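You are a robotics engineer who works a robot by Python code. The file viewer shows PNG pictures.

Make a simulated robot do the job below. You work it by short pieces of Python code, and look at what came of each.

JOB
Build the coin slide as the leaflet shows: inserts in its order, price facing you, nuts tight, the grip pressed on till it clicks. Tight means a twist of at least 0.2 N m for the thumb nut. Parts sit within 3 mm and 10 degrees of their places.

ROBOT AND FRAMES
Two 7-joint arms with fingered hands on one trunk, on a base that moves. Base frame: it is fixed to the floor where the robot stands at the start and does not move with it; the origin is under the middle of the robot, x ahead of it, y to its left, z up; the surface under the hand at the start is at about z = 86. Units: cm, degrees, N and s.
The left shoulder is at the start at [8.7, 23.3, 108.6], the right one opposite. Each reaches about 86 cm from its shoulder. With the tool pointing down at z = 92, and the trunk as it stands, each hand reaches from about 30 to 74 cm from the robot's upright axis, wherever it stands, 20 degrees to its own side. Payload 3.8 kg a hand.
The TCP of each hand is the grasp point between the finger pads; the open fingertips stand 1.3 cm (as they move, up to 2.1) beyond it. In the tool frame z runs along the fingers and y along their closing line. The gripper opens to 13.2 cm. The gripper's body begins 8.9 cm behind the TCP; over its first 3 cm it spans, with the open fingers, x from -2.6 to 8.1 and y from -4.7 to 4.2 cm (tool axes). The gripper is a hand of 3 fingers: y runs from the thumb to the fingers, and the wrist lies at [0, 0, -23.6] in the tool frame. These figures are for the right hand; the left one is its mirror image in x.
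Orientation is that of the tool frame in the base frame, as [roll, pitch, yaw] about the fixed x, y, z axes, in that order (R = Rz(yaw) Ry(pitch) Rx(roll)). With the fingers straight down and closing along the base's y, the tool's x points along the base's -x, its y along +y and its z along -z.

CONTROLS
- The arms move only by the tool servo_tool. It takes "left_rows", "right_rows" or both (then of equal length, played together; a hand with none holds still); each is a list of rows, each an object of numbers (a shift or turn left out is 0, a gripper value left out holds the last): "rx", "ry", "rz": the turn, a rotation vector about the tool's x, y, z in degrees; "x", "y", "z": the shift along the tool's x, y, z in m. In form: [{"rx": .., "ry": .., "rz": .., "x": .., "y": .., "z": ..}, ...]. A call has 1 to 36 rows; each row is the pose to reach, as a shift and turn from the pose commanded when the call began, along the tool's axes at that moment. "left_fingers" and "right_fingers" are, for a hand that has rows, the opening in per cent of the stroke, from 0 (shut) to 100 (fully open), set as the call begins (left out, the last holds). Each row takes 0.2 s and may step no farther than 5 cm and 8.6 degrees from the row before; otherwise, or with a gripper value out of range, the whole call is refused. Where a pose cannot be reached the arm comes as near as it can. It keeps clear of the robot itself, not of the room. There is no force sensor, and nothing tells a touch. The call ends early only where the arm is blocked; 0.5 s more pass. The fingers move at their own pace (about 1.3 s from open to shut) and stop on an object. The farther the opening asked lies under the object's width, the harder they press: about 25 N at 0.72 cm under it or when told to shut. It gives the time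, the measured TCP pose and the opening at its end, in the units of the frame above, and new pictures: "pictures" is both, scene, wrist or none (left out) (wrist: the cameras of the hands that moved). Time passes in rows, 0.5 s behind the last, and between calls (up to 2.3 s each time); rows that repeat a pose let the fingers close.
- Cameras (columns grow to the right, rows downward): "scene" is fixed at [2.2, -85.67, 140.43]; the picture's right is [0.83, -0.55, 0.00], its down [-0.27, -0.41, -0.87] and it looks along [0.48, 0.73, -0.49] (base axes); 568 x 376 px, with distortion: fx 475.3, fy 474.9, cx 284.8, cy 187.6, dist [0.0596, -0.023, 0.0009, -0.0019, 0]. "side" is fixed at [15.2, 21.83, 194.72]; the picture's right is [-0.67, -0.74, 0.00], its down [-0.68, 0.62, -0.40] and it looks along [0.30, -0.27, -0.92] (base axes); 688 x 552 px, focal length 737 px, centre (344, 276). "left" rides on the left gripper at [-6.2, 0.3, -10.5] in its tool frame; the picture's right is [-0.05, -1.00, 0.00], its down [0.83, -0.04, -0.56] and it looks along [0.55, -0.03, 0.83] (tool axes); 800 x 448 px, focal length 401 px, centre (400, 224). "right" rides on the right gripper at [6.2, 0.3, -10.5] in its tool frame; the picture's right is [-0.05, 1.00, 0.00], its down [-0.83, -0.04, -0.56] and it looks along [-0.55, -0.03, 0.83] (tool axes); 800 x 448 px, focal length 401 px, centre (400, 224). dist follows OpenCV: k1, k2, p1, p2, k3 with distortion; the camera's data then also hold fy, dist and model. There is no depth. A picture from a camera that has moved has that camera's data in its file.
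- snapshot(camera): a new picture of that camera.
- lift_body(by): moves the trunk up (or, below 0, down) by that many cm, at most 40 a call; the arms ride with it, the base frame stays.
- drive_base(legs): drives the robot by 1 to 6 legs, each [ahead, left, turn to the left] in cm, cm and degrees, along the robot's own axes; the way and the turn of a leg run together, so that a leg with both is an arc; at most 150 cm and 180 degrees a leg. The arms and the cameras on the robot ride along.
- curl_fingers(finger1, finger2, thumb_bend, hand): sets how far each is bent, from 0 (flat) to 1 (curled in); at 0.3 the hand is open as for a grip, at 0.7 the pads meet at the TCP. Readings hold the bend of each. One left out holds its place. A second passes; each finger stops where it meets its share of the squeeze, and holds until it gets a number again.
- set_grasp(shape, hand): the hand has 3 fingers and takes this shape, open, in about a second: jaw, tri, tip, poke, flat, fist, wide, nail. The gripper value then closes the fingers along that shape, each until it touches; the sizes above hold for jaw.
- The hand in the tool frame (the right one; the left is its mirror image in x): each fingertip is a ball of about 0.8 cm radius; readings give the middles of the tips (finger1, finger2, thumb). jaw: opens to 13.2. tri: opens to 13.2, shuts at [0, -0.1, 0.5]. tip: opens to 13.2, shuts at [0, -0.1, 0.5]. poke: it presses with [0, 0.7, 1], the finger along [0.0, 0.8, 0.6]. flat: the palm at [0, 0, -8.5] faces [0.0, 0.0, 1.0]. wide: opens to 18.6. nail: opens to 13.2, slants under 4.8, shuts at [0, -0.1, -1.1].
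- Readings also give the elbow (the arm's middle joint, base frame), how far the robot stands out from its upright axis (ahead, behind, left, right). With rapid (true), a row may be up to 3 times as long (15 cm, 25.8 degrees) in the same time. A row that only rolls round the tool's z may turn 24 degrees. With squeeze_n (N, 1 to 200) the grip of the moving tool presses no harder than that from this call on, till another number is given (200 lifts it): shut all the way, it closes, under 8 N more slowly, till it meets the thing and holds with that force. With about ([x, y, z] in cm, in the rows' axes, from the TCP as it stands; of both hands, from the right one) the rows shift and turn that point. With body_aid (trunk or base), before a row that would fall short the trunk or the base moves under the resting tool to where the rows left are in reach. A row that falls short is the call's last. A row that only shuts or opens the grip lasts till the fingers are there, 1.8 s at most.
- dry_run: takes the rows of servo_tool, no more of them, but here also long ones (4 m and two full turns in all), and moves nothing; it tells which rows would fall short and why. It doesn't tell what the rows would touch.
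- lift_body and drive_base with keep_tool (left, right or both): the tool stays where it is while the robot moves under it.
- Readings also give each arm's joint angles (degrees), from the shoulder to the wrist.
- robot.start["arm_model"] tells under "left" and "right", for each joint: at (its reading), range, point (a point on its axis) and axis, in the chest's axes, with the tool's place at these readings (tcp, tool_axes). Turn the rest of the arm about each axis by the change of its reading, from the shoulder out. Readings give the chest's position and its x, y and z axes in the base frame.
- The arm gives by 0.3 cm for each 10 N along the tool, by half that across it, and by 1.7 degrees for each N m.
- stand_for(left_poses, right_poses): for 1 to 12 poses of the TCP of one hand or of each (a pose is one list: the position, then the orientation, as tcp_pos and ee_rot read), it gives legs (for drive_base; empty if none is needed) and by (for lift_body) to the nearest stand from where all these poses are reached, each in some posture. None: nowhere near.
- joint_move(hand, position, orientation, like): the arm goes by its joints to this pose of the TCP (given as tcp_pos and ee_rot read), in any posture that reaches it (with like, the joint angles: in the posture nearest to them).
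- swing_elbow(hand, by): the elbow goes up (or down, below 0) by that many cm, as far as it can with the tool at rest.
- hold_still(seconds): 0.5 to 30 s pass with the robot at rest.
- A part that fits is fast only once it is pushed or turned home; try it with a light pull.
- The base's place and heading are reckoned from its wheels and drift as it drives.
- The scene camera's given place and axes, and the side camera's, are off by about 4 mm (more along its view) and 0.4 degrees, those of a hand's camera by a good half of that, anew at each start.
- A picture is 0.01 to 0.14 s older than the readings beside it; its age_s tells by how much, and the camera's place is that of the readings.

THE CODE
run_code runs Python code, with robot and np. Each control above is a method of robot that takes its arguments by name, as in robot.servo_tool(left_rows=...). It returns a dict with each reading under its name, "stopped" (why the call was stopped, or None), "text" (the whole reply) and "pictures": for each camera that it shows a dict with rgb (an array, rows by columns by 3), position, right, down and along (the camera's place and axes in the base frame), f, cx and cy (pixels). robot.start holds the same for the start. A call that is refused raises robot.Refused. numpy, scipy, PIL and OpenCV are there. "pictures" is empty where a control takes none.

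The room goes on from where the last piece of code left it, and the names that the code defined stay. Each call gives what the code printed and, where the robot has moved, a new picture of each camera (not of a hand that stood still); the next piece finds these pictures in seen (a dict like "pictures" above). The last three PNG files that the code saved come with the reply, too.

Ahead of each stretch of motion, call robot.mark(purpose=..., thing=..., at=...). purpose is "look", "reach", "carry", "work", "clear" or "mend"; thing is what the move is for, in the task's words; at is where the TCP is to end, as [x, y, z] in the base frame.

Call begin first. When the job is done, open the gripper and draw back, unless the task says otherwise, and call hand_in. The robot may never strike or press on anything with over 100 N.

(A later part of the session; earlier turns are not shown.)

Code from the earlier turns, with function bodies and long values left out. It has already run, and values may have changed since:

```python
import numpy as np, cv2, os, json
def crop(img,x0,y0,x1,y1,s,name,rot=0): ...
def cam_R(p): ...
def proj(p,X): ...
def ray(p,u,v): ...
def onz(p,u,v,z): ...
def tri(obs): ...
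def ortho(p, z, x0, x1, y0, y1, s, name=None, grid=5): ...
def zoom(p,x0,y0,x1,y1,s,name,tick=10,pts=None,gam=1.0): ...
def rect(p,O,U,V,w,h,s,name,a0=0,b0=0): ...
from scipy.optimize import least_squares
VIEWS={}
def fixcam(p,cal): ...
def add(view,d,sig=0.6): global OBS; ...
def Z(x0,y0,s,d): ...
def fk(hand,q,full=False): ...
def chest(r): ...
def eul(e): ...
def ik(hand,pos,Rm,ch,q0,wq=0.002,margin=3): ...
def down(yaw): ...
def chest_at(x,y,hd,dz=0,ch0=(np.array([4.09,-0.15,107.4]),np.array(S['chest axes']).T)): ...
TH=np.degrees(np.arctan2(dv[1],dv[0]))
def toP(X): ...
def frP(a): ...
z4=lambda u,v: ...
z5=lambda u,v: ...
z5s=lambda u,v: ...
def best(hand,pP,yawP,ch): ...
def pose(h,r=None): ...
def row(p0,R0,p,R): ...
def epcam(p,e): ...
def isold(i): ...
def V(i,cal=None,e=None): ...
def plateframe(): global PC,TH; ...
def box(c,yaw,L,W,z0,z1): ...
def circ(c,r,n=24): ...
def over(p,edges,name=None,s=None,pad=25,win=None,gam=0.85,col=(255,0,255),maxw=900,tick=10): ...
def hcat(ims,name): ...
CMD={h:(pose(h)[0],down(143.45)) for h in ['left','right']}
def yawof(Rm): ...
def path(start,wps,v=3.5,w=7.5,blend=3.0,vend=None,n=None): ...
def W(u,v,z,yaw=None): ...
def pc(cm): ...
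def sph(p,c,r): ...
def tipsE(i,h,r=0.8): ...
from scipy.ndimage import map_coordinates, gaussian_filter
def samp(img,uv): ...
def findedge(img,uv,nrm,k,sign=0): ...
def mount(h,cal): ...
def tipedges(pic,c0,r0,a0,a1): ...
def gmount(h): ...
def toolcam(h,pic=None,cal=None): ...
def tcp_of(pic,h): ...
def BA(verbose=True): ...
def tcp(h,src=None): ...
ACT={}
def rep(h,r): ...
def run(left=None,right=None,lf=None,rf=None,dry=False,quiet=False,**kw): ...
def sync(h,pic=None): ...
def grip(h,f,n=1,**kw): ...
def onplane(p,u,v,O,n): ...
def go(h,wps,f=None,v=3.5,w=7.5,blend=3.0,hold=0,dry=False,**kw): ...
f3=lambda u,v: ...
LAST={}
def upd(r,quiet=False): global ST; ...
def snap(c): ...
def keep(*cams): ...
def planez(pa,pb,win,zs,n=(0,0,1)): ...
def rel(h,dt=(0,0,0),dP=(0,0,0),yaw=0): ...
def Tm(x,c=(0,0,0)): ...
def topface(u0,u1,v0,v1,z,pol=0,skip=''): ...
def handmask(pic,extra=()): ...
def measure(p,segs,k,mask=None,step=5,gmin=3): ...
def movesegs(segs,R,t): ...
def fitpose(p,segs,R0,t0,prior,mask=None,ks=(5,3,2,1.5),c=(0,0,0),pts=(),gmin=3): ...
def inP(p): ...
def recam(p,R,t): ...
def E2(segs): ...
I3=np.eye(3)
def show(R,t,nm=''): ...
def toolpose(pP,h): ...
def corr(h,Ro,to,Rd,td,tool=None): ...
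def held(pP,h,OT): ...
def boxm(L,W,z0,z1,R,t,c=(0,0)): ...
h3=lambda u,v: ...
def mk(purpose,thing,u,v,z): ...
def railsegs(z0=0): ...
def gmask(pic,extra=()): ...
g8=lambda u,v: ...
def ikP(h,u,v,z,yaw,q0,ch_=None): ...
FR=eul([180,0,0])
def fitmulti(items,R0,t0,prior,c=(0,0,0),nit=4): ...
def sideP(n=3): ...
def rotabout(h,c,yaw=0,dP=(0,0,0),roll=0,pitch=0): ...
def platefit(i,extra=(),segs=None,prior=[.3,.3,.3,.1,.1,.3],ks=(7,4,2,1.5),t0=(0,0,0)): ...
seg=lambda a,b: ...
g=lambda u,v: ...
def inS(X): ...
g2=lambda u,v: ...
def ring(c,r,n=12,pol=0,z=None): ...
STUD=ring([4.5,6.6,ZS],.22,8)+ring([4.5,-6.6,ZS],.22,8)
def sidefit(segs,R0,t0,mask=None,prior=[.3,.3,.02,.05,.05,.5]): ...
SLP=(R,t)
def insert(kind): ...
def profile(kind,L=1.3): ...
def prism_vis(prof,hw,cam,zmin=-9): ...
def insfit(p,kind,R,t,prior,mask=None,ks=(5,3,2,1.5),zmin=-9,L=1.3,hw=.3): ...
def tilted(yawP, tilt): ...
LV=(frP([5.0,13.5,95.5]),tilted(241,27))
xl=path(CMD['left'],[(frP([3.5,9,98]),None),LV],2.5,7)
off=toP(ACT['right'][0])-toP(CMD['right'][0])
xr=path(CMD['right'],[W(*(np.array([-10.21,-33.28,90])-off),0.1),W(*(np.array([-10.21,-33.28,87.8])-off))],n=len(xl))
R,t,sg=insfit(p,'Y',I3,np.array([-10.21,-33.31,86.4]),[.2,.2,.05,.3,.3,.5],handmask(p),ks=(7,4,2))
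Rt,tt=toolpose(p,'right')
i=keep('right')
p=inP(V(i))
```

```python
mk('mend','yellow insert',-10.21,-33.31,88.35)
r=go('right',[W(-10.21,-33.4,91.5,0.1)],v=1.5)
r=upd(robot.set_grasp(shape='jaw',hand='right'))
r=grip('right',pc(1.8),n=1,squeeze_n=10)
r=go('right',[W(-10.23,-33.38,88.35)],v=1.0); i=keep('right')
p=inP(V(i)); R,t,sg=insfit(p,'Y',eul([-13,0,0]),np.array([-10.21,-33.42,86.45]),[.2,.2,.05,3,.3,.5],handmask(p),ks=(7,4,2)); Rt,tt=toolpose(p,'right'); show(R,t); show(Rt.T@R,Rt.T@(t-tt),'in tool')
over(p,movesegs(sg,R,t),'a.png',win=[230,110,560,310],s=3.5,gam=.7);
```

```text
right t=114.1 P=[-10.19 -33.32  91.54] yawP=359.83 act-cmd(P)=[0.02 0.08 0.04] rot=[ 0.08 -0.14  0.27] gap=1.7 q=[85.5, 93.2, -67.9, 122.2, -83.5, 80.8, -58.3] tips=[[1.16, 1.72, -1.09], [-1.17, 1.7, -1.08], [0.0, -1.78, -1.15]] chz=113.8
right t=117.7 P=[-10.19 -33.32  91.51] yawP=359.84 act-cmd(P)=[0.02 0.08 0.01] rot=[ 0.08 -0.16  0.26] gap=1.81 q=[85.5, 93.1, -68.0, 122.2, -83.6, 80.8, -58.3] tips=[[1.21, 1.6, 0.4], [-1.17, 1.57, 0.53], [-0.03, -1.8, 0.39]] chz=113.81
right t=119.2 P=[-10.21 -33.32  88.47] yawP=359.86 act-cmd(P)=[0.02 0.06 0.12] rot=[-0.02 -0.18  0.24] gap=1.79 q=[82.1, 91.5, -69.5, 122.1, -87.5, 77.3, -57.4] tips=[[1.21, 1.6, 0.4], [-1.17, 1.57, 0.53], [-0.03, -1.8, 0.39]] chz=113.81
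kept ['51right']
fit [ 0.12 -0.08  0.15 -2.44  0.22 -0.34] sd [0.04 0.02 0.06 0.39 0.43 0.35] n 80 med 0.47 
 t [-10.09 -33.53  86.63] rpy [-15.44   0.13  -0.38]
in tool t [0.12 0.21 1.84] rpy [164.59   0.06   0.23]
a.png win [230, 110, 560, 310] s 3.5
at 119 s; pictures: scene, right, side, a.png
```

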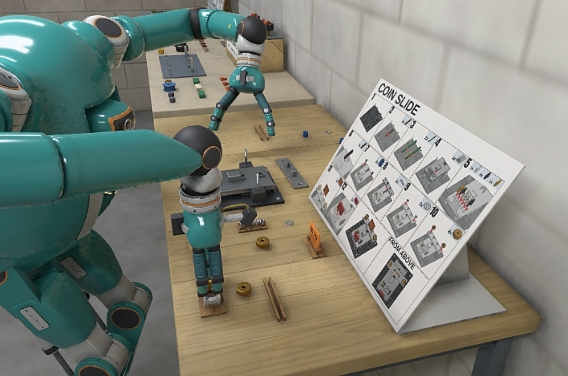

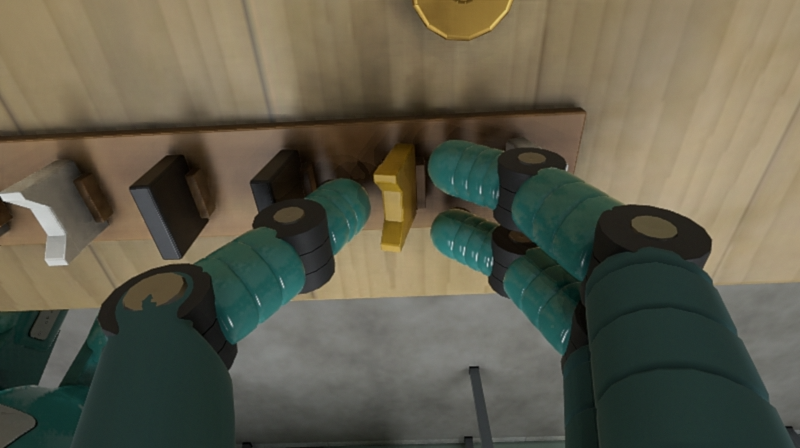

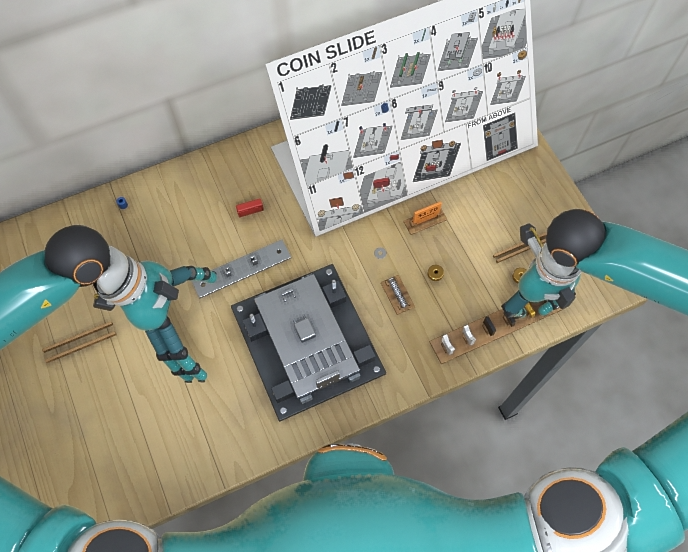

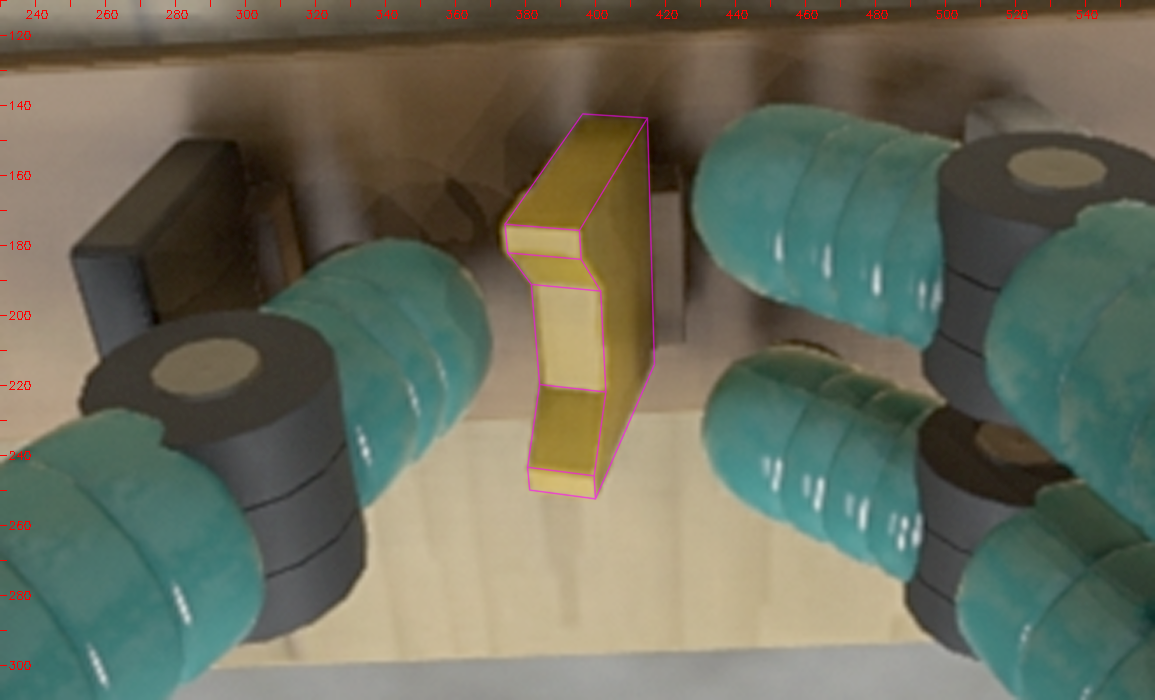

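```python
r=run(right=[rel('right',dP=(0.06,-0.1,-0.05))]*2,rf=0,squeeze_n=8)
r=grip('right',0); i=keep('right')
def toolins(i,kind,R,t,prior=[.2,.2,.05,5,3,2],ks=(7,4,2),zmin=-9,name='a.png'):
    tc=toolcam('right',VIEWS[i]['pic']); R,t,sg=insfit(tc,kind,R,t,prior,handmask(tc),ks=ks,zmin=zmin); show(R,t,'in tool')
    if name: over(tc,movesegs(sg,R,t),name,win=[330,120,480,290],s=4,gam=.7)
    return R,t
def handmask(pic,extra=(),close=45):
    im=pic['rgb'].astype(float); g=gaussian_filter(im,(1,1,0)); m=((g[...,1]-g[...,0])>14)&((g[...,2]-g[...,0])>10)&((g[...,2]-g[...,0])>0.6*(g[...,1]-g[...,0]))
    m=cv2.morphologyEx(m.astype(np.uint8),cv2.MORPH_OPEN,np.ones((5,5),np.uint8)); m0=m.copy()
    m=cv2.morphologyEx(m,cv2.MORPH_CLOSE,np.ones((close,close),np.uint8)); m[:,345:455]=m0[:,345:455]
    m=cv2.dilate(m,np.ones((5,5),np.uint8))
    for poly in extra: cv2.fillPoly(m,[np.array(poly,np.int32)],1)
    return m>0
IT=toolins(i,'Y',FR,np.array([0.03,0,1.9]))
```

```text
right t=122.4 P=[-10.17 -33.32  88.25] yawP=359.86 act-cmd(P)=[ 0.    0.16 -0.05] rot=[ 0.08 -0.17  0.24] gap=0.22 q=[82.0, 91.5, -69.5, 121.9, -87.6, 77.2, -57.6] tips=[[1.23, 1.04, 0.49], [-1.22, 1.12, 0.51], [0.0, -1.02, 0.47]] chz=113.81
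right t=123.0 P=[-10.17 -33.32  88.26] yawP=359.83 act-cmd(P)=[ 0.    0.16 -0.04] rot=[ 0.05 -0.18  0.27] gap=0.3 q=[82.0, 91.5, -69.5, 121.9, -87.6, 77.3, -57.6] tips=[[1.23, 1.04, 0.49], [-1.19, 1.0, 0.54], [-0.02, -0.84, 0.41]] chz=113.8
kept ['52right']
fit [ 0.03 -0.11  0.16  3.33  0.61  1.43] sd [0.04 0.01 0.06 0.82 0.49 0.5 ] n 56 med 0.54 
in tool t [0.04 0.03 1.74] rpy [-176.66   -0.56   -1.45]
a.png win [330, 120, 480, 290] s 4
at 123 s; pictures: scene, right, side, a.png
```

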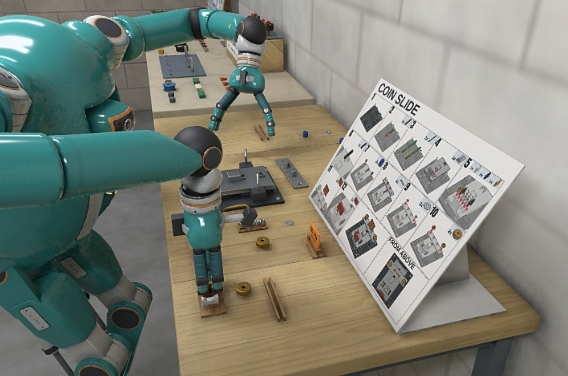

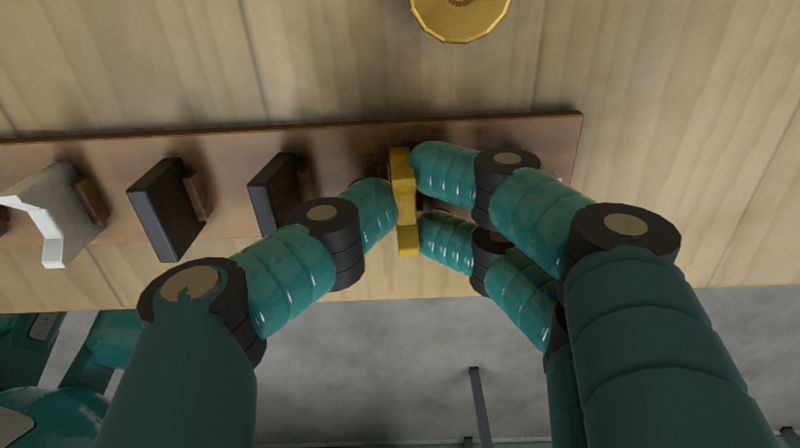

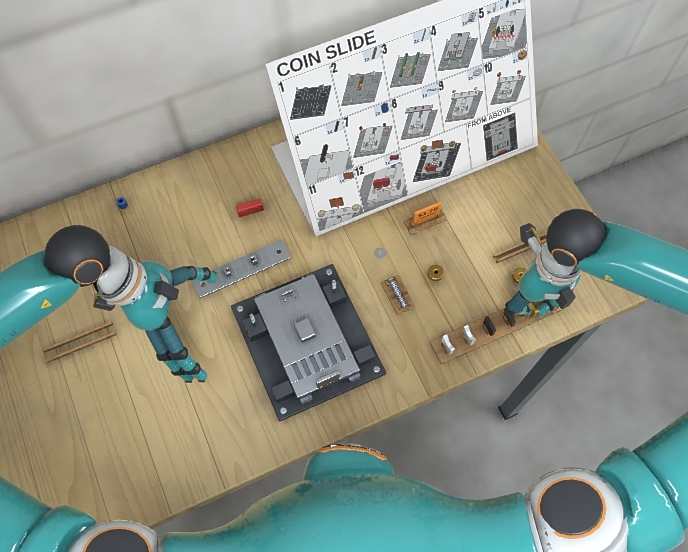

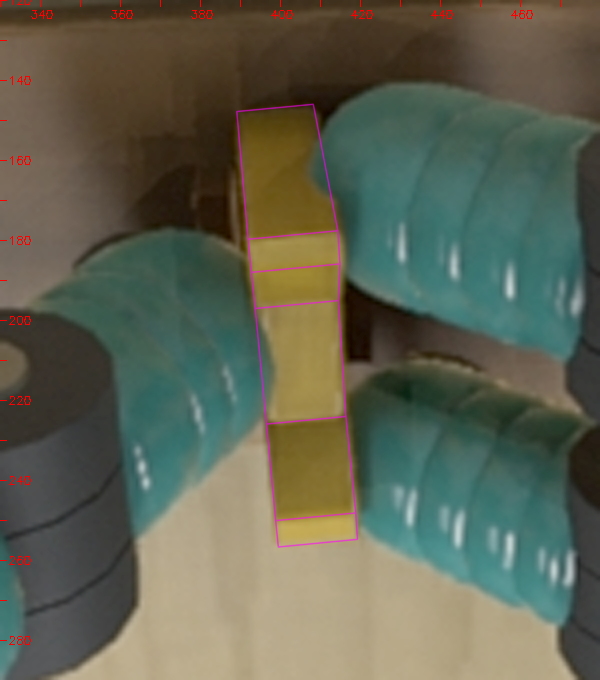

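```python
SU=-4.845; SV={k:0.02+v for k,v in enumerate((3.5,2.1,.7,-.7,-2.1,-3.5))}; ZSL=88.84
mk('carry','yellow insert',SU,SV[0],90.0)
def carry(v,z,roll=0,lift=1.6):
    p=toP(CMD['right'][0]); Rm=down(TH)if roll==0 else eul([0,0,TH])@eul([roll,0,0])@down(0)
    x=path(CMD['right'],[(frP(p+[0,0,lift]),None)],v=0.8)[:-1]
    st=x[-1]
    x+=path(st,[(frP([p[0],p[1],94.5]),None),(frP([SU,min(v-3,p[1]+14),94.7]),Rm),(frP([SU,v,94.3]),None),(frP([SU,v,z]),None)],v=3.5,blend=2)
    return run(right=x)
r=carry(SV[0]-0.1,91.2); i=keep('right','left')
IT=toolins(i,'Y',*IT,name=None)
```

```text
right t=127.3 P=[-4.88  3.34 91.24] yawP=359.98 act-cmd(P)=[-0.03 -0.08  0.04] rot=[ 0.04 -0.25  0.02] gap=0.3 q=[106.0, 30.6, -74.7, 112.7, -89.2, 88.5, -3.6] tips=[[1.23, 1.04, 0.49], [-1.19, 1.0, 0.54], [-0.02, -0.84, 0.41]] chz=113.89
kept ['53right', '53left']
fit [ 0.32  0.02  0.67 -0.03  2.61  0.5 ] sd [0.03 0.01 0.05 0.63 0.57 0.39] n 46 med 0.28 
in tool t [0.3  0.04 1.07] rpy [-176.67   -3.14   -2.1 ]
at 127 s; pictures: scene, right, side
```

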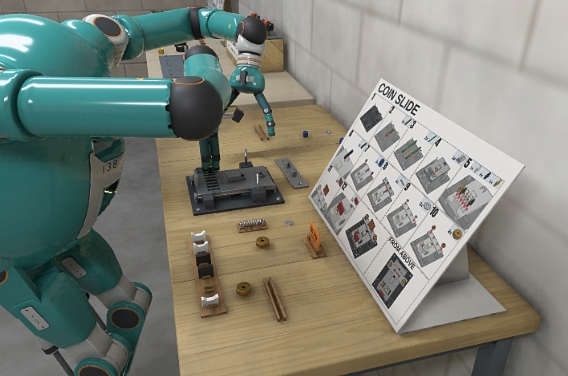

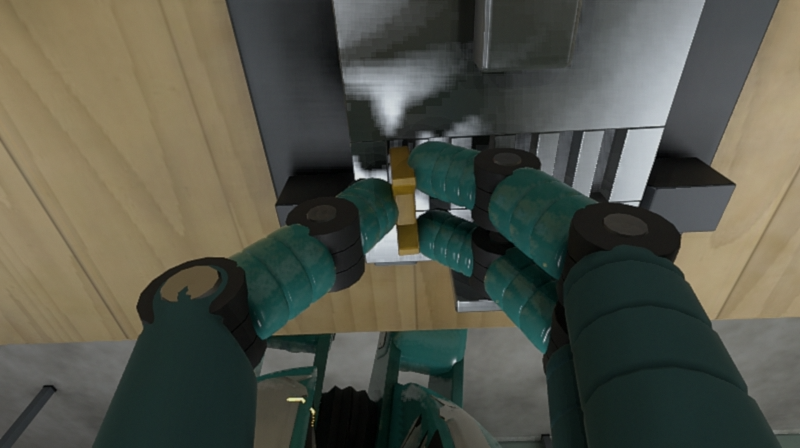

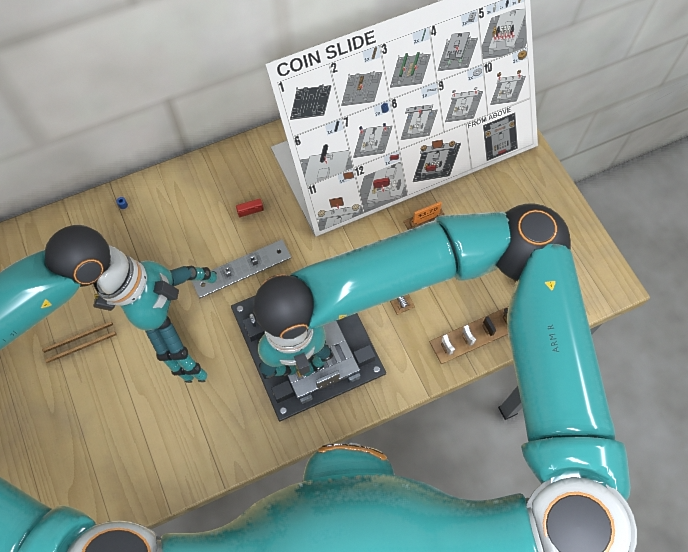

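```python
SLOTS=[s for vc in (-3.5,-2.1,-.7,.7,2.1,3.5) for s in topface(-6.24,-3.53,vc-.36,vc+.36,0,-1)]
SLW=movesegs(topface(-8.5,8.5,-5,5,0)+SLOTS,*SLP)
pl=inP(V('48left')); R,t,e=fitpose(pl,SLW+STUD,I3,np.zeros(3),[.3,.3,.3,.15,.15,.3],handmask(pl),ks=(3,2,1.5,1.5),c=(-4,0,89)); LP=recam(pl,R,t); print(LP['position'])
def leftP():
    q=dict(LP); q['rgb']=np.mean([snap('left')['rgb'].astype(float) for _ in range(2)],0).astype(np.uint8); return q
over(LP,E2(SLW+STUD),'a.png',win=[270,180,470,300],s=5,gam=1)
lp=leftP(); over(lp,E2(SLW),'b.png',win=[290,180,400,290],s=7,gam=1)
pr=inP(V(i)); over(pr,E2(SLW),'c.png',win=[330,110,680,280],s=3.5,gam=.8);
```

```text
fit [-0.1  -0.28  0.12 -0.26 -0.09  0.06] sd [0.01 0.03 0.02 0.07 0.07 0.09] n 222 med 0.23 
[  9.86  22.68 102.24]
a.png win [270, 180, 470, 300] s 5
b.png win [290, 180, 400, 290] s 7
c.png win [330, 110, 680, 280] s 3.5
at 127 s; pictures: a.png, b.png, c.png
```

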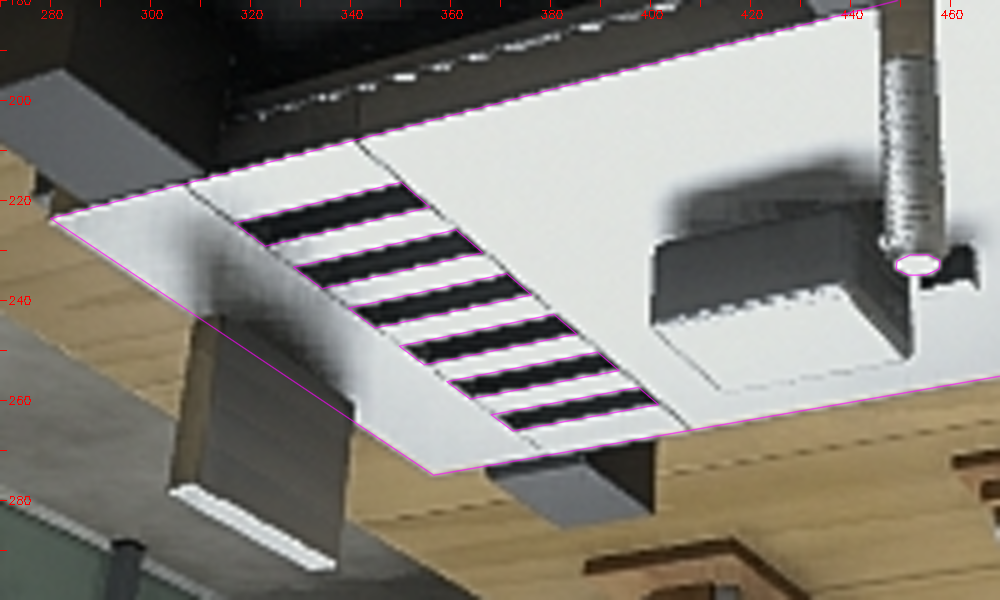

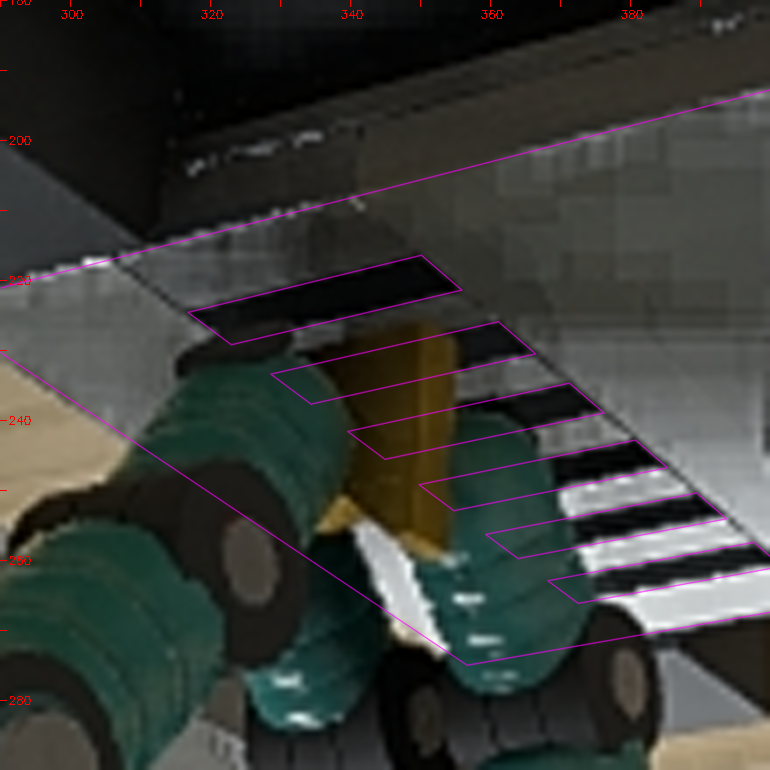

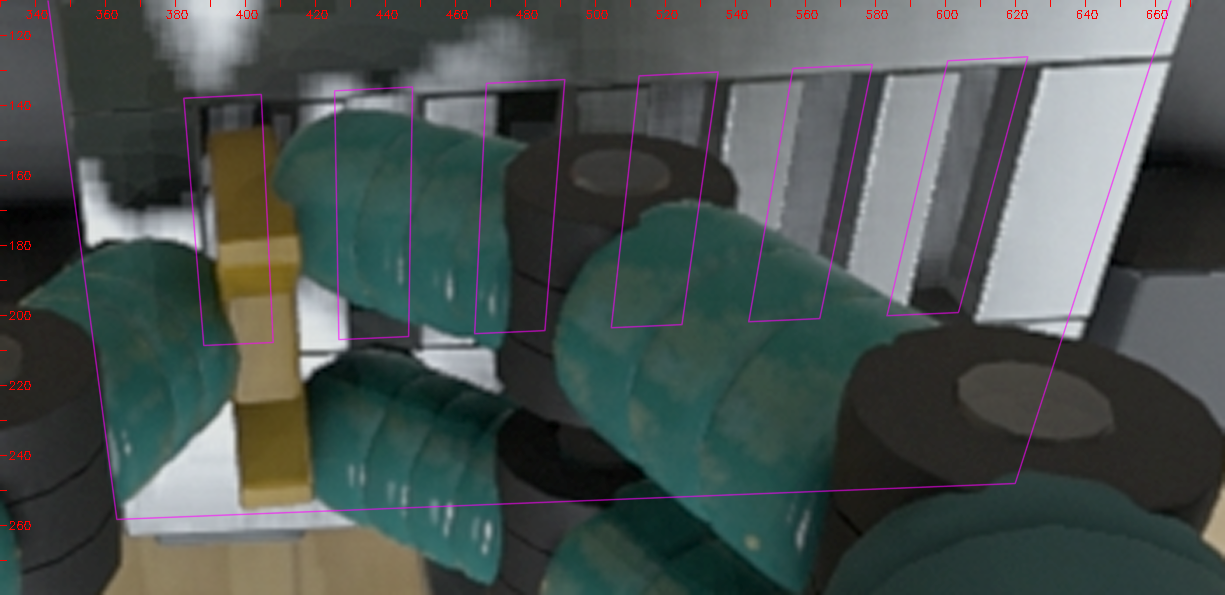

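```python
def ridge(p,a,b,k,mask,sign=-1,n=60):
    X=np.linspace(a,b,n); uv=proj(p,X); t=uv[-1]-uv[0]; t/=np.linalg.norm(t); nr=np.array([-t[1],t[0]])
    H,W_=p['rgb'].shape[:2]; ok=(uv[:,0]>3)&(uv[:,0]<W_-3)&(uv[:,1]>k+2)&(uv[:,1]<H-k-2); ok&=~mask[np.clip(uv[:,1].astype(int),0,H-1),np.clip(uv[:,0].astype(int),0,W_-1)]
    ts=np.arange(-k-2,k+2.01,.25); g=np.log(p['rgb'].astype(float).mean(2)+8)
    pr=np.mean([samp(g,(uv+t*o)[:,None,:]+ts[None,:,None]*nr) for o in (-1,0,1)],0)
    sc=np.minimum(pr[:,:-16],pr[:,16:])-pr[:,8:-8]; j=sc.argmax(1); ok&=(sc.max(1)>0.12)
    return X[ok],(uv+ts[8:-8][j][:,None]*nr)[ok],np.tile(nr,(ok.sum(),1))
def slidereg(i,extra=(),t0=(0,0,0.05),ks=(7,4,2.5,1.5),verbose=True):
    p=inP(V(i)); m=handmask(p,extra); x=np.array(list(t0)+[0,0,0.]); Rs,ts_=SLP
    segs=movesegs(topface(-8.5,8.5,-5,5,0,0,'1')+[s[:3]+(0,) for s in SLOTS if abs(s[0][1]-s[1][1])<1e-6],Rs,ts_); c=(-4.8,0,89)
    for k in ks:
        R,t=Tm(x,c); q=recam(p,R,t); ok,e,n,X=measure(q,segs,min(k,4.5),m,gmin=4); X,e,n=X[ok],e[ok],n[ok]; w=np.ones(len(X))
        for u in (-3.53,-6.24):
            a,b,c_=ridge(q,Rs@[u,-4.9,0]+ts_,Rs@[u,4.9,0]+ts_,k,m,n=100); X=np.vstack([X,a]);e=np.vstack([e,b]);n=np.vstack([n,c_]); w=np.r_[w,np.ones(len(a))*1.3]
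        def f(x):
            R,t=Tm(x,c); return np.r_[((proj(p,X@R.T+t)-e)*n).sum(1)*w/.7,np.tile((x-np.array([0,0,.05,0,0,0]))/[.25,.25,.15,.15,.15,.3],2)]
        s=least_squares(f,x,loss='cauchy',f_scale=1 if k<4 else 3); x=s.x
    if verbose: print('reg',x,'n',len(X),'med %.2f'%np.median(np.abs(s.fun[:-12])*.7))
    return recam(p,*Tm(x,c))
INSM=[[(385,143),(412,143),(424,256),(394,256)],[(470,150),(720,200),(800,448),(470,448)],[(130,255),(290,195),(370,200),(370,300),(200,448),(130,448)]]
pr=slidereg(i,INSM,t0=(-.08,-.1,.05)); show(*toolpose(pr,'right'))
a=tri([(lp,350,226),(pr,389.3,147.7)]); b=tri([(lp,349.5,257),(pr,392,180)]); print(a,b)
IT0=(eul([-176.7,-0.56,-1.45]),np.array([0.0,0.03,1.85])); Ro,to,tt=held(pr,'right',IT0); print(Ro@[1.3,.3,0]+to,Ro@[1.3,.3,2.2]+to)
def showins(pr,lp,kind,R,t,slot,name='a.png'):
    E=lambda p:movesegs(prism_vis(profile(kind),.3,R.T@(p['position']-t)),R,t)
    c=proj(lp,[SU,SV[slot],89.8])[0].astype(int)
    hcat([over(pr,E(pr)+E2(SLW),win=[340,115,470,285],s=4.5,gam=.7),over(lp,E(lp)+E2(SLW),win=[c[0]-38,c[1]-36,c[0]+42,c[1]+44],s=9,gam=.6)],name)
showins(pr,lp,'Y',Ro,to,0)
```

```text
reg [-0.04 -0.1   0.14  0.02  1.1  -0.04] n 165 med 0.29
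 t [-4.88  3.44 91.1 ] rpy [-179.98   -0.84    0.02]
(array([-3.5 ,  3.75, 89.48]), [array([ 0.3, -0.1]), array([-0.2,  0.7])]) (array([-3.45,  3.6 , 91.68]), [array([-0.4,  0.2]), array([ 0.3, -1. ])])
tool t [-4.88  3.44 91.1 ] rpy [-179.98   -0.84    0.02]
part t [-4.85  3.41 89.25] rpy [ 3.3  -0.28  1.47]
[-3.56  3.74 89.27] [-3.57  3.62 91.47]
at 127 s; pictures: a.png
```

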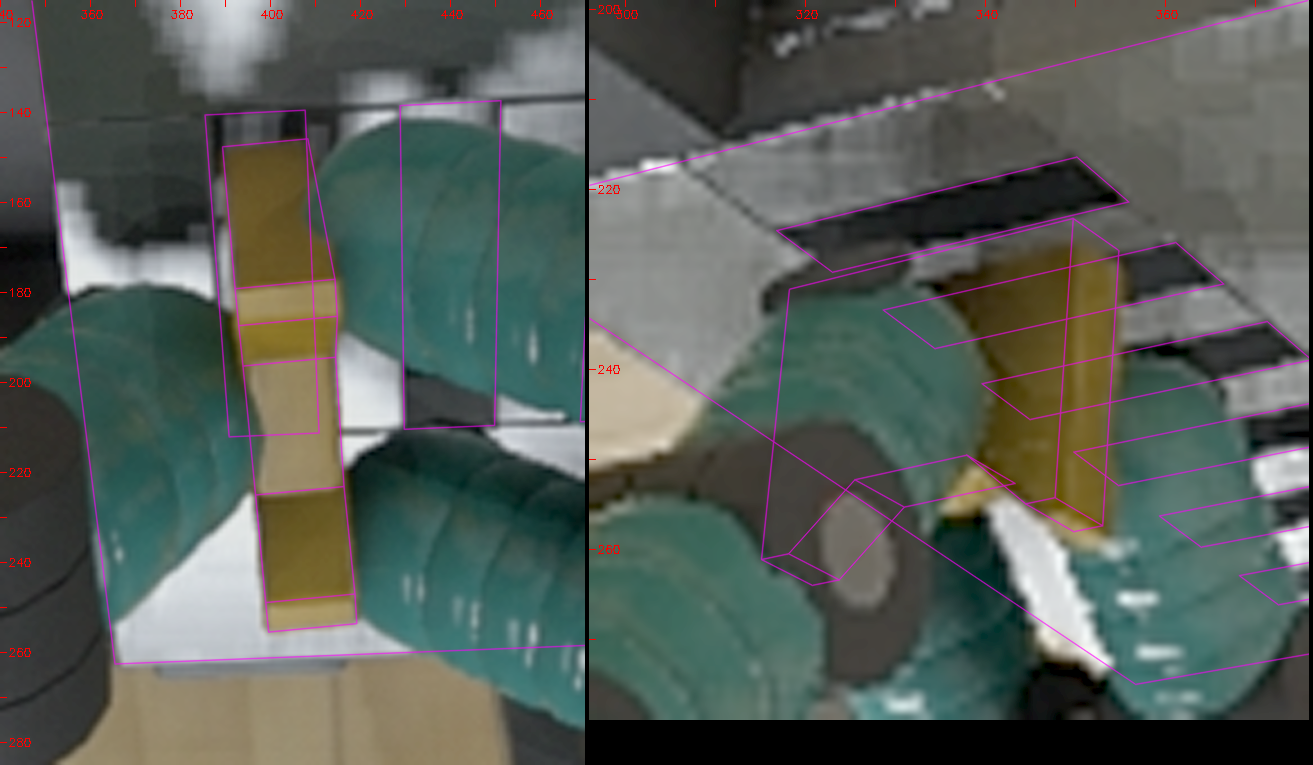

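```python
def sethold(pr,Ro,to):
    Rt,tt=toolpose(pr,'right'); return (Rt.T@Ro,Rt.T@(to-tt))
Ro=eul([3.5,0.4,1.47]); to=np.array([-3.5,3.75,89.47])-Ro@[1.3,.3,0]; IT=sethold(pr,Ro,to); show(*IT)
tg=corr('right',Ro,to,I3,[SU,SV[0],ZSL+0.2],tt)
r=run(right=[(tg[0]+[0,0,.3],tg[1]),tg]); i=keep('right'); lp=leftP()
pr=slidereg(i,INSM,t0=(-.04,-.1,.1)); Ro,to,tt=held(pr,'right',IT); showins(pr,lp,'Y',Ro,to,0)
```

```text
t [0.06 0.02 1.64] rpy [-176.5    -1.24   -1.45]
right t=128.1 P=[-4.78  3.68 90.84] yawP=358.64 act-cmd(P)=[0.13 0.05 0.07] rot=[ 0.16  0.35 -0.06] gap=0.3 q=[107.4, 28.0, -76.4, 111.7, -90.2, 90.2, -0.5] tips=[[1.23, 1.04, 0.49], [-1.19, 1.0, 0.54], [-0.02, -0.84, 0.41]] chz=113.89
kept ['54right']
reg [ 0.09  0.06  0.21  0.01  0.9  -0.08] n 147 med 0.25
tool t [-4.89  3.62 90.63] rpy [176.68  -1.73  -1.28]
part t [-4.78  3.5  89.  ] rpy [ 0.14 -0.4   0.1 ]
at 128 s; pictures: scene, right, side, a.png
```

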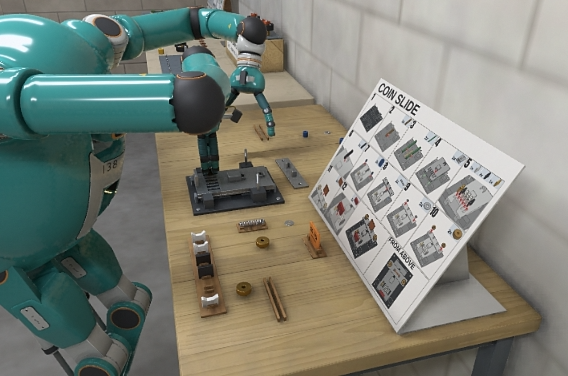

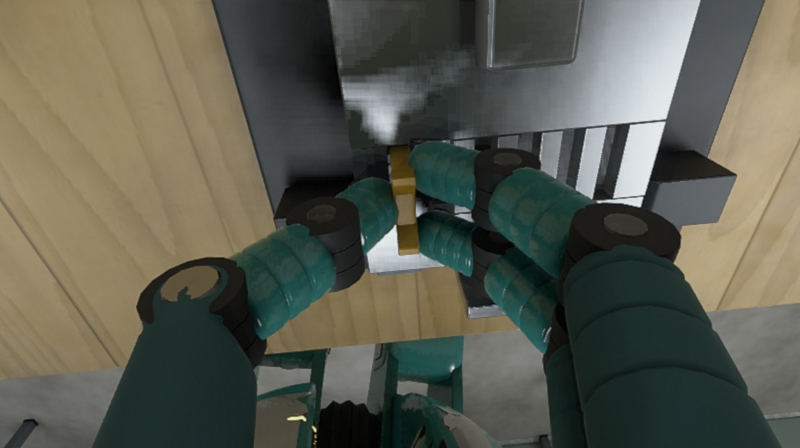

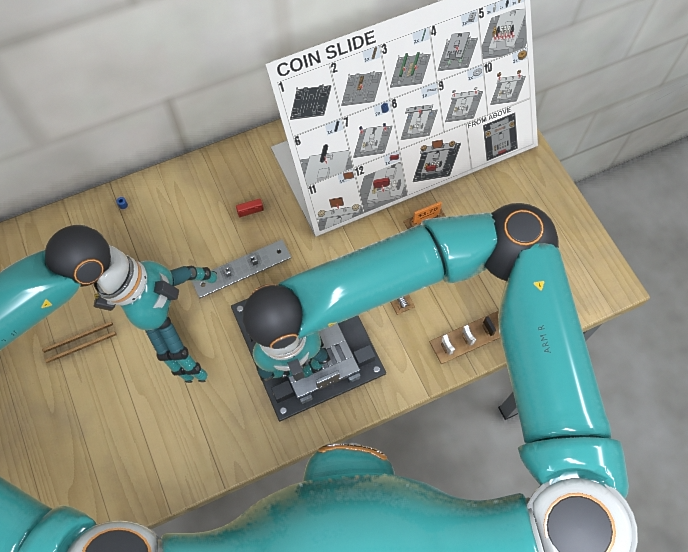

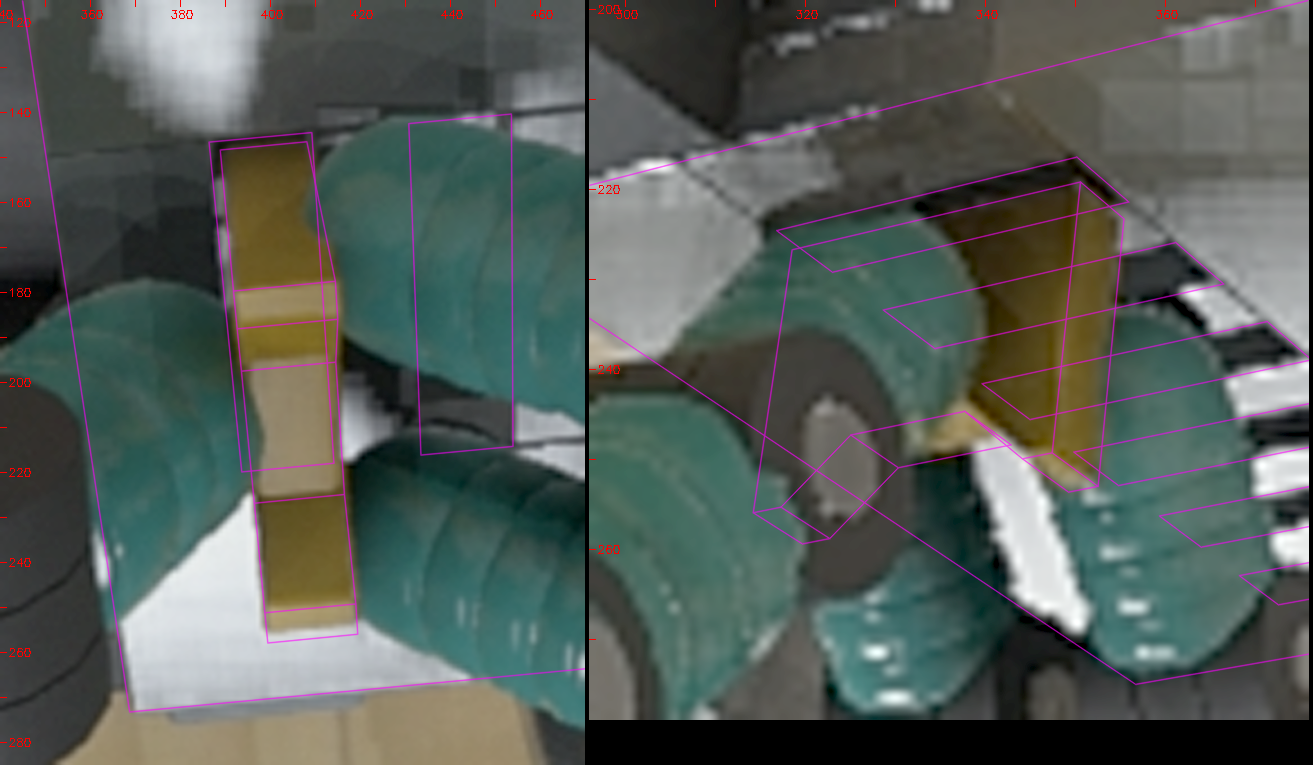

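```python
a=rel('right',dP=(-0.09,0.02,-0.03))
r=run(right=[a,a]+[(a[0]+[0,0,-d_],a[1]) for d_ in (.2,.45,.75)]); i=keep('right'); lp=leftP()
pr=slidereg(i,INSM,t0=(0.05,0.0,.15)); Ro,to,tt=held(pr,'right',IT); showins(pr,lp,'Y',Ro,to,0)
```

```text
right t=129.6 P=[-4.93  3.82 90.48] yawP=358.62 act-cmd(P)=[0.07 0.17 0.48] rot=[ 0.31  0.01 -0.06] gap=0.3 q=[106.9, 27.8, -76.6, 111.5, -90.4, 89.9, -0.7] tips=[[1.23, 1.04, 0.49], [-1.21, 1.16, 0.55], [0.04, -0.84, 0.37]] chz=113.91
kept ['55right']
reg [ 0.02  0.06  0.25 -0.03  0.76 -0.14] n 143 med 0.25
tool t [-4.98  3.75 90.22] rpy [176.86  -1.26  -1.24]
part t [-4.88  3.64 88.59] rpy [0.33 0.07 0.14]
at 130 s; pictures: scene, right, side, a.png
```

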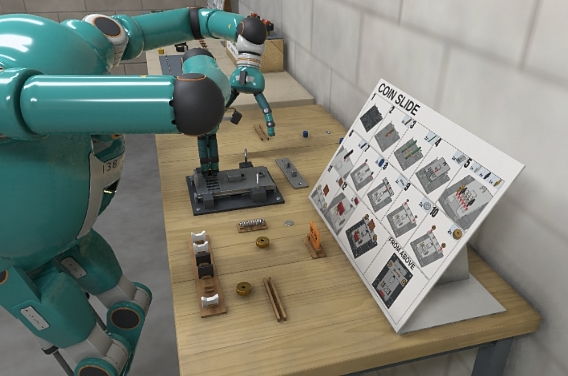

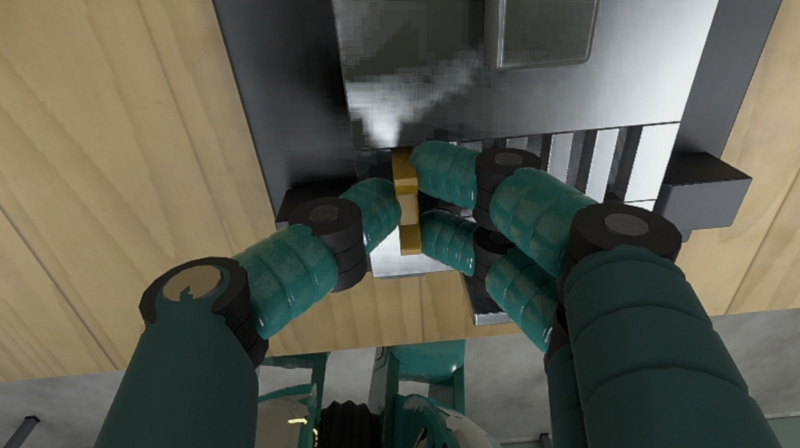

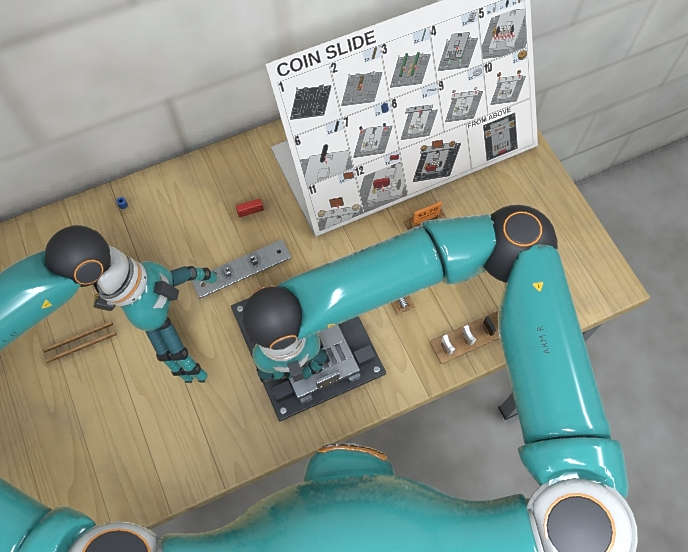

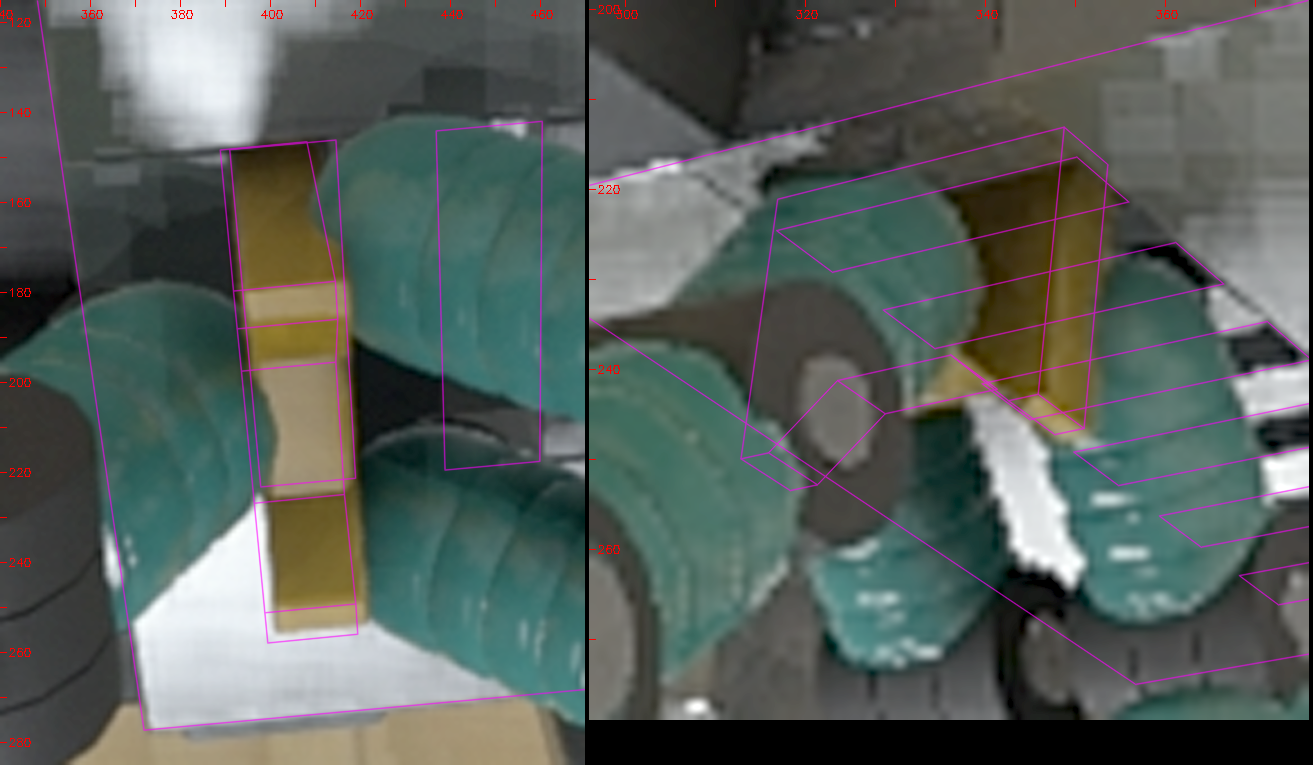

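```python
mk('clear','yellow insert',SU,SV[0],94)
r=run(right=[rel('right',dP=(0,0,0.35))]*2,rf=pc(1.5))
r=go('right',[W(SU,SV[0],92.5,0),W(SU,SV[0]-1,94.5)],v=1.5); i=keep('right'); lp=leftP()
pr=slidereg(i,INSM[1:],t0=(0.0,0.0,.1)); showins(pr,lp,'Y',I3,np.array([SU,SV[0],ZSL-.7]),0)
```

```text
right t=130.4 P=[-4.97  3.71 90.32] yawP=358.71 act-cmd(P)=[ 0.03  0.07 -0.02] rot=[-0.01 -0.1  -0.15] gap=1.19 q=[107.0, 27.8, -76.7, 111.4, -90.3, 90.2, -0.6] tips=[[1.25, 1.46, 0.45], [-1.14, 1.4, 0.44], [-0.05, -1.08, 0.36]] chz=113.89
right t=131.9 P=[-4.78  2.63 94.47] yawP=359.95 act-cmd(P)=[ 0.06  0.11 -0.03] rot=[-0.05  0.23  0.05] gap=1.48 q=[109.3, 33.1, -72.5, 113.5, -85.0, 89.9, -4.3] tips=[[1.23, 1.6, 0.49], [-1.14, 1.4, 0.44], [0.0, -1.69, 0.43]] chz=113.85
kept ['56right']
reg [-0.02  0.03  0.12  0.03  1.11 -0.11] n 251 med 0.31
at 132 s; pictures: scene, right, side, a.png
```

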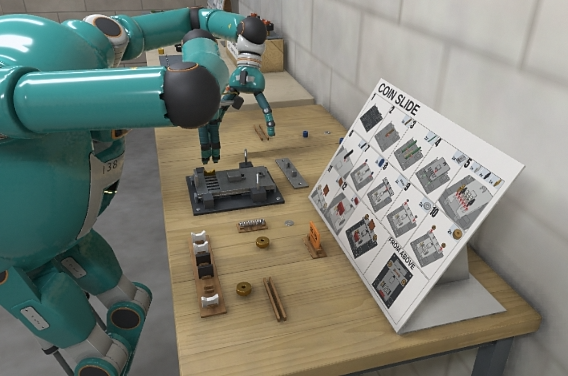

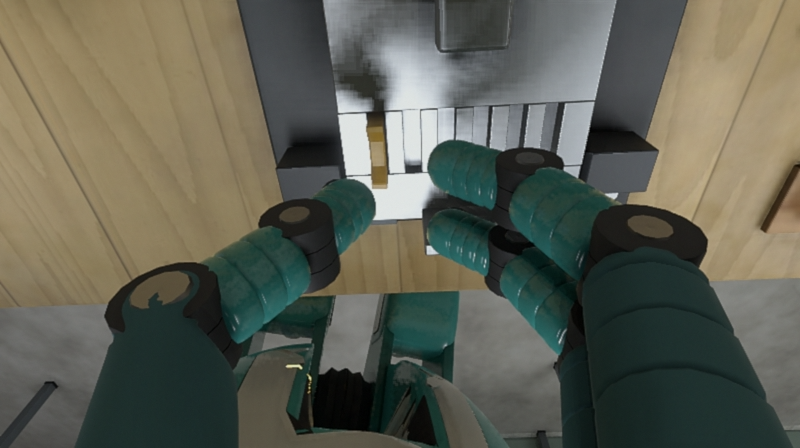

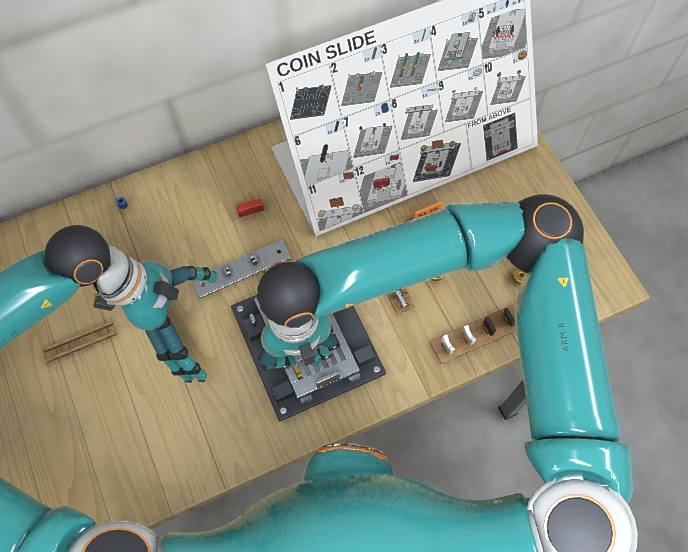

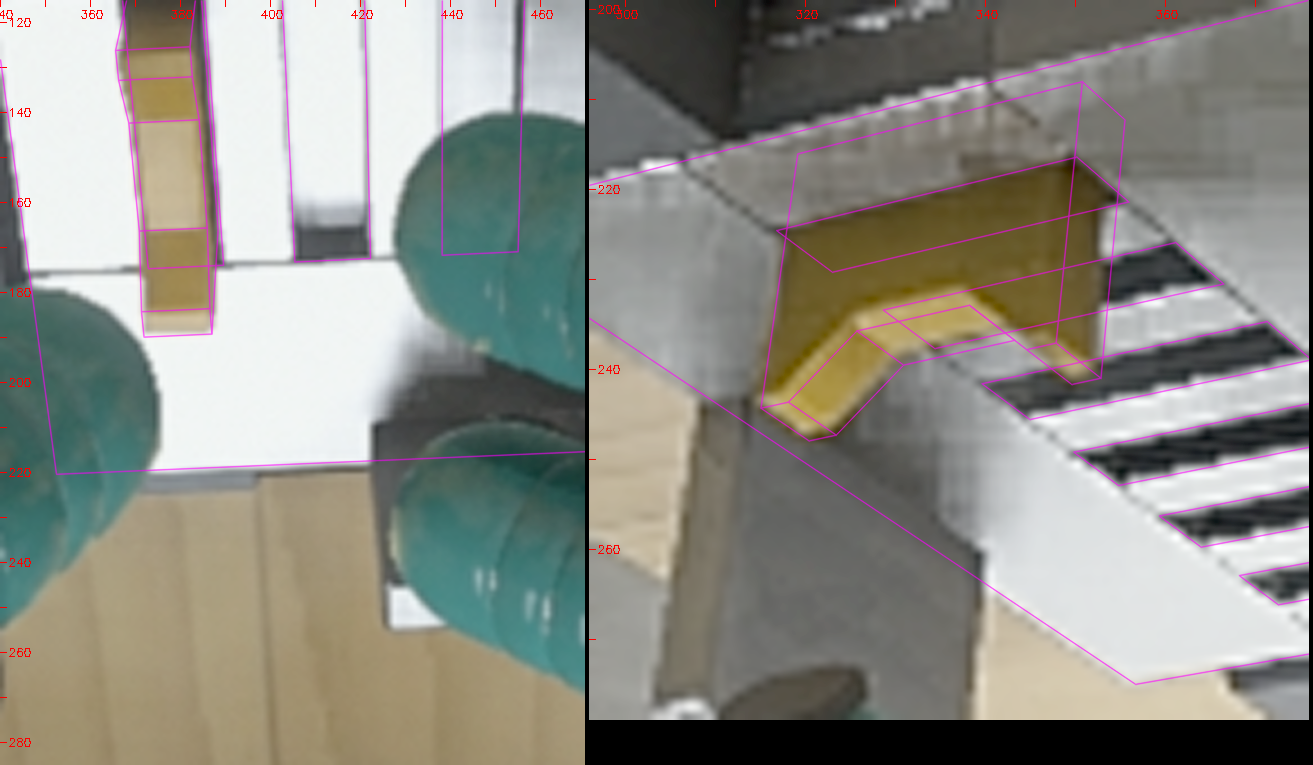

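```python
def topick(v,z=88.45,u=-10.14,gap=1.6,name='white insert'):
    mk('reach',name,u,v,z); p=toP(CMD['right'][0])
    r=go('right',[W(p[0],p[1]-2,max(p[2],94.7),0),W(u+1.5,v+4,94.5),W(u,v,92.5),W(u,v,z)],f=pc(gap),v=3.5,blend=2.5,squeeze_n=8)
    return keep('right')
def pickview(i,kind,v,roll=0):
    p=inP(V(i)); R,t,sg=insfit(p,kind,eul([roll,0,0]),np.array([-10.13,v,86.52]),[.2,.2,.005,3,.3,.5],handmask(p),ks=(7,4,2)); Rt,tt=toolpose(p,'right'); IT=(Rt.T@R,Rt.T@(t-tt)); show(*IT,'in tool')
    over(p,movesegs(sg,R,t),'a.png',win=[320,120,490,280],s=4,gam=.7); return IT
HB=2.2
def profile(kind,L=1.3):
    if kind=='B': return [(-L,0),(L,0),(L,HB),(-L,HB)]
    return [(-L,0),(L,0),(L,2.2),(L-.22,2.2),(.45,1.63),(-.45,1.63),(-L+.22,2.2),(-L,2.2)]
i=topick(-37.02); IT=pickview(i,'W',-36.95)
```

```text
right t=135.3 P=[-10.14 -36.97  88.48] yawP=359.90 act-cmd(P)=[0.   0.05 0.03] rot=[-0.07  0.12  0.1 ] gap=1.53 q=[80.9, 93.8, -70.5, 117.4, -86.4, 75.6, -64.8] tips=[[1.23, 1.6, 0.49], [-1.22, 1.63, 0.52], [0.0, -1.69, 0.43]] chz=113.9
kept ['57right']
fit [ 0.02 -0.09 -0.    0.68 -0.05  0.37] sd [0.01 0.01 0.01 0.4  0.31 0.35] n 38 med 0.38 
in tool t [0.02 0.05 1.96] rpy [-179.25   -0.07   -0.47]
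a.png win [320, 120, 490, 280] s 4
at 135 s; pictures: scene, right, side, a.png
```

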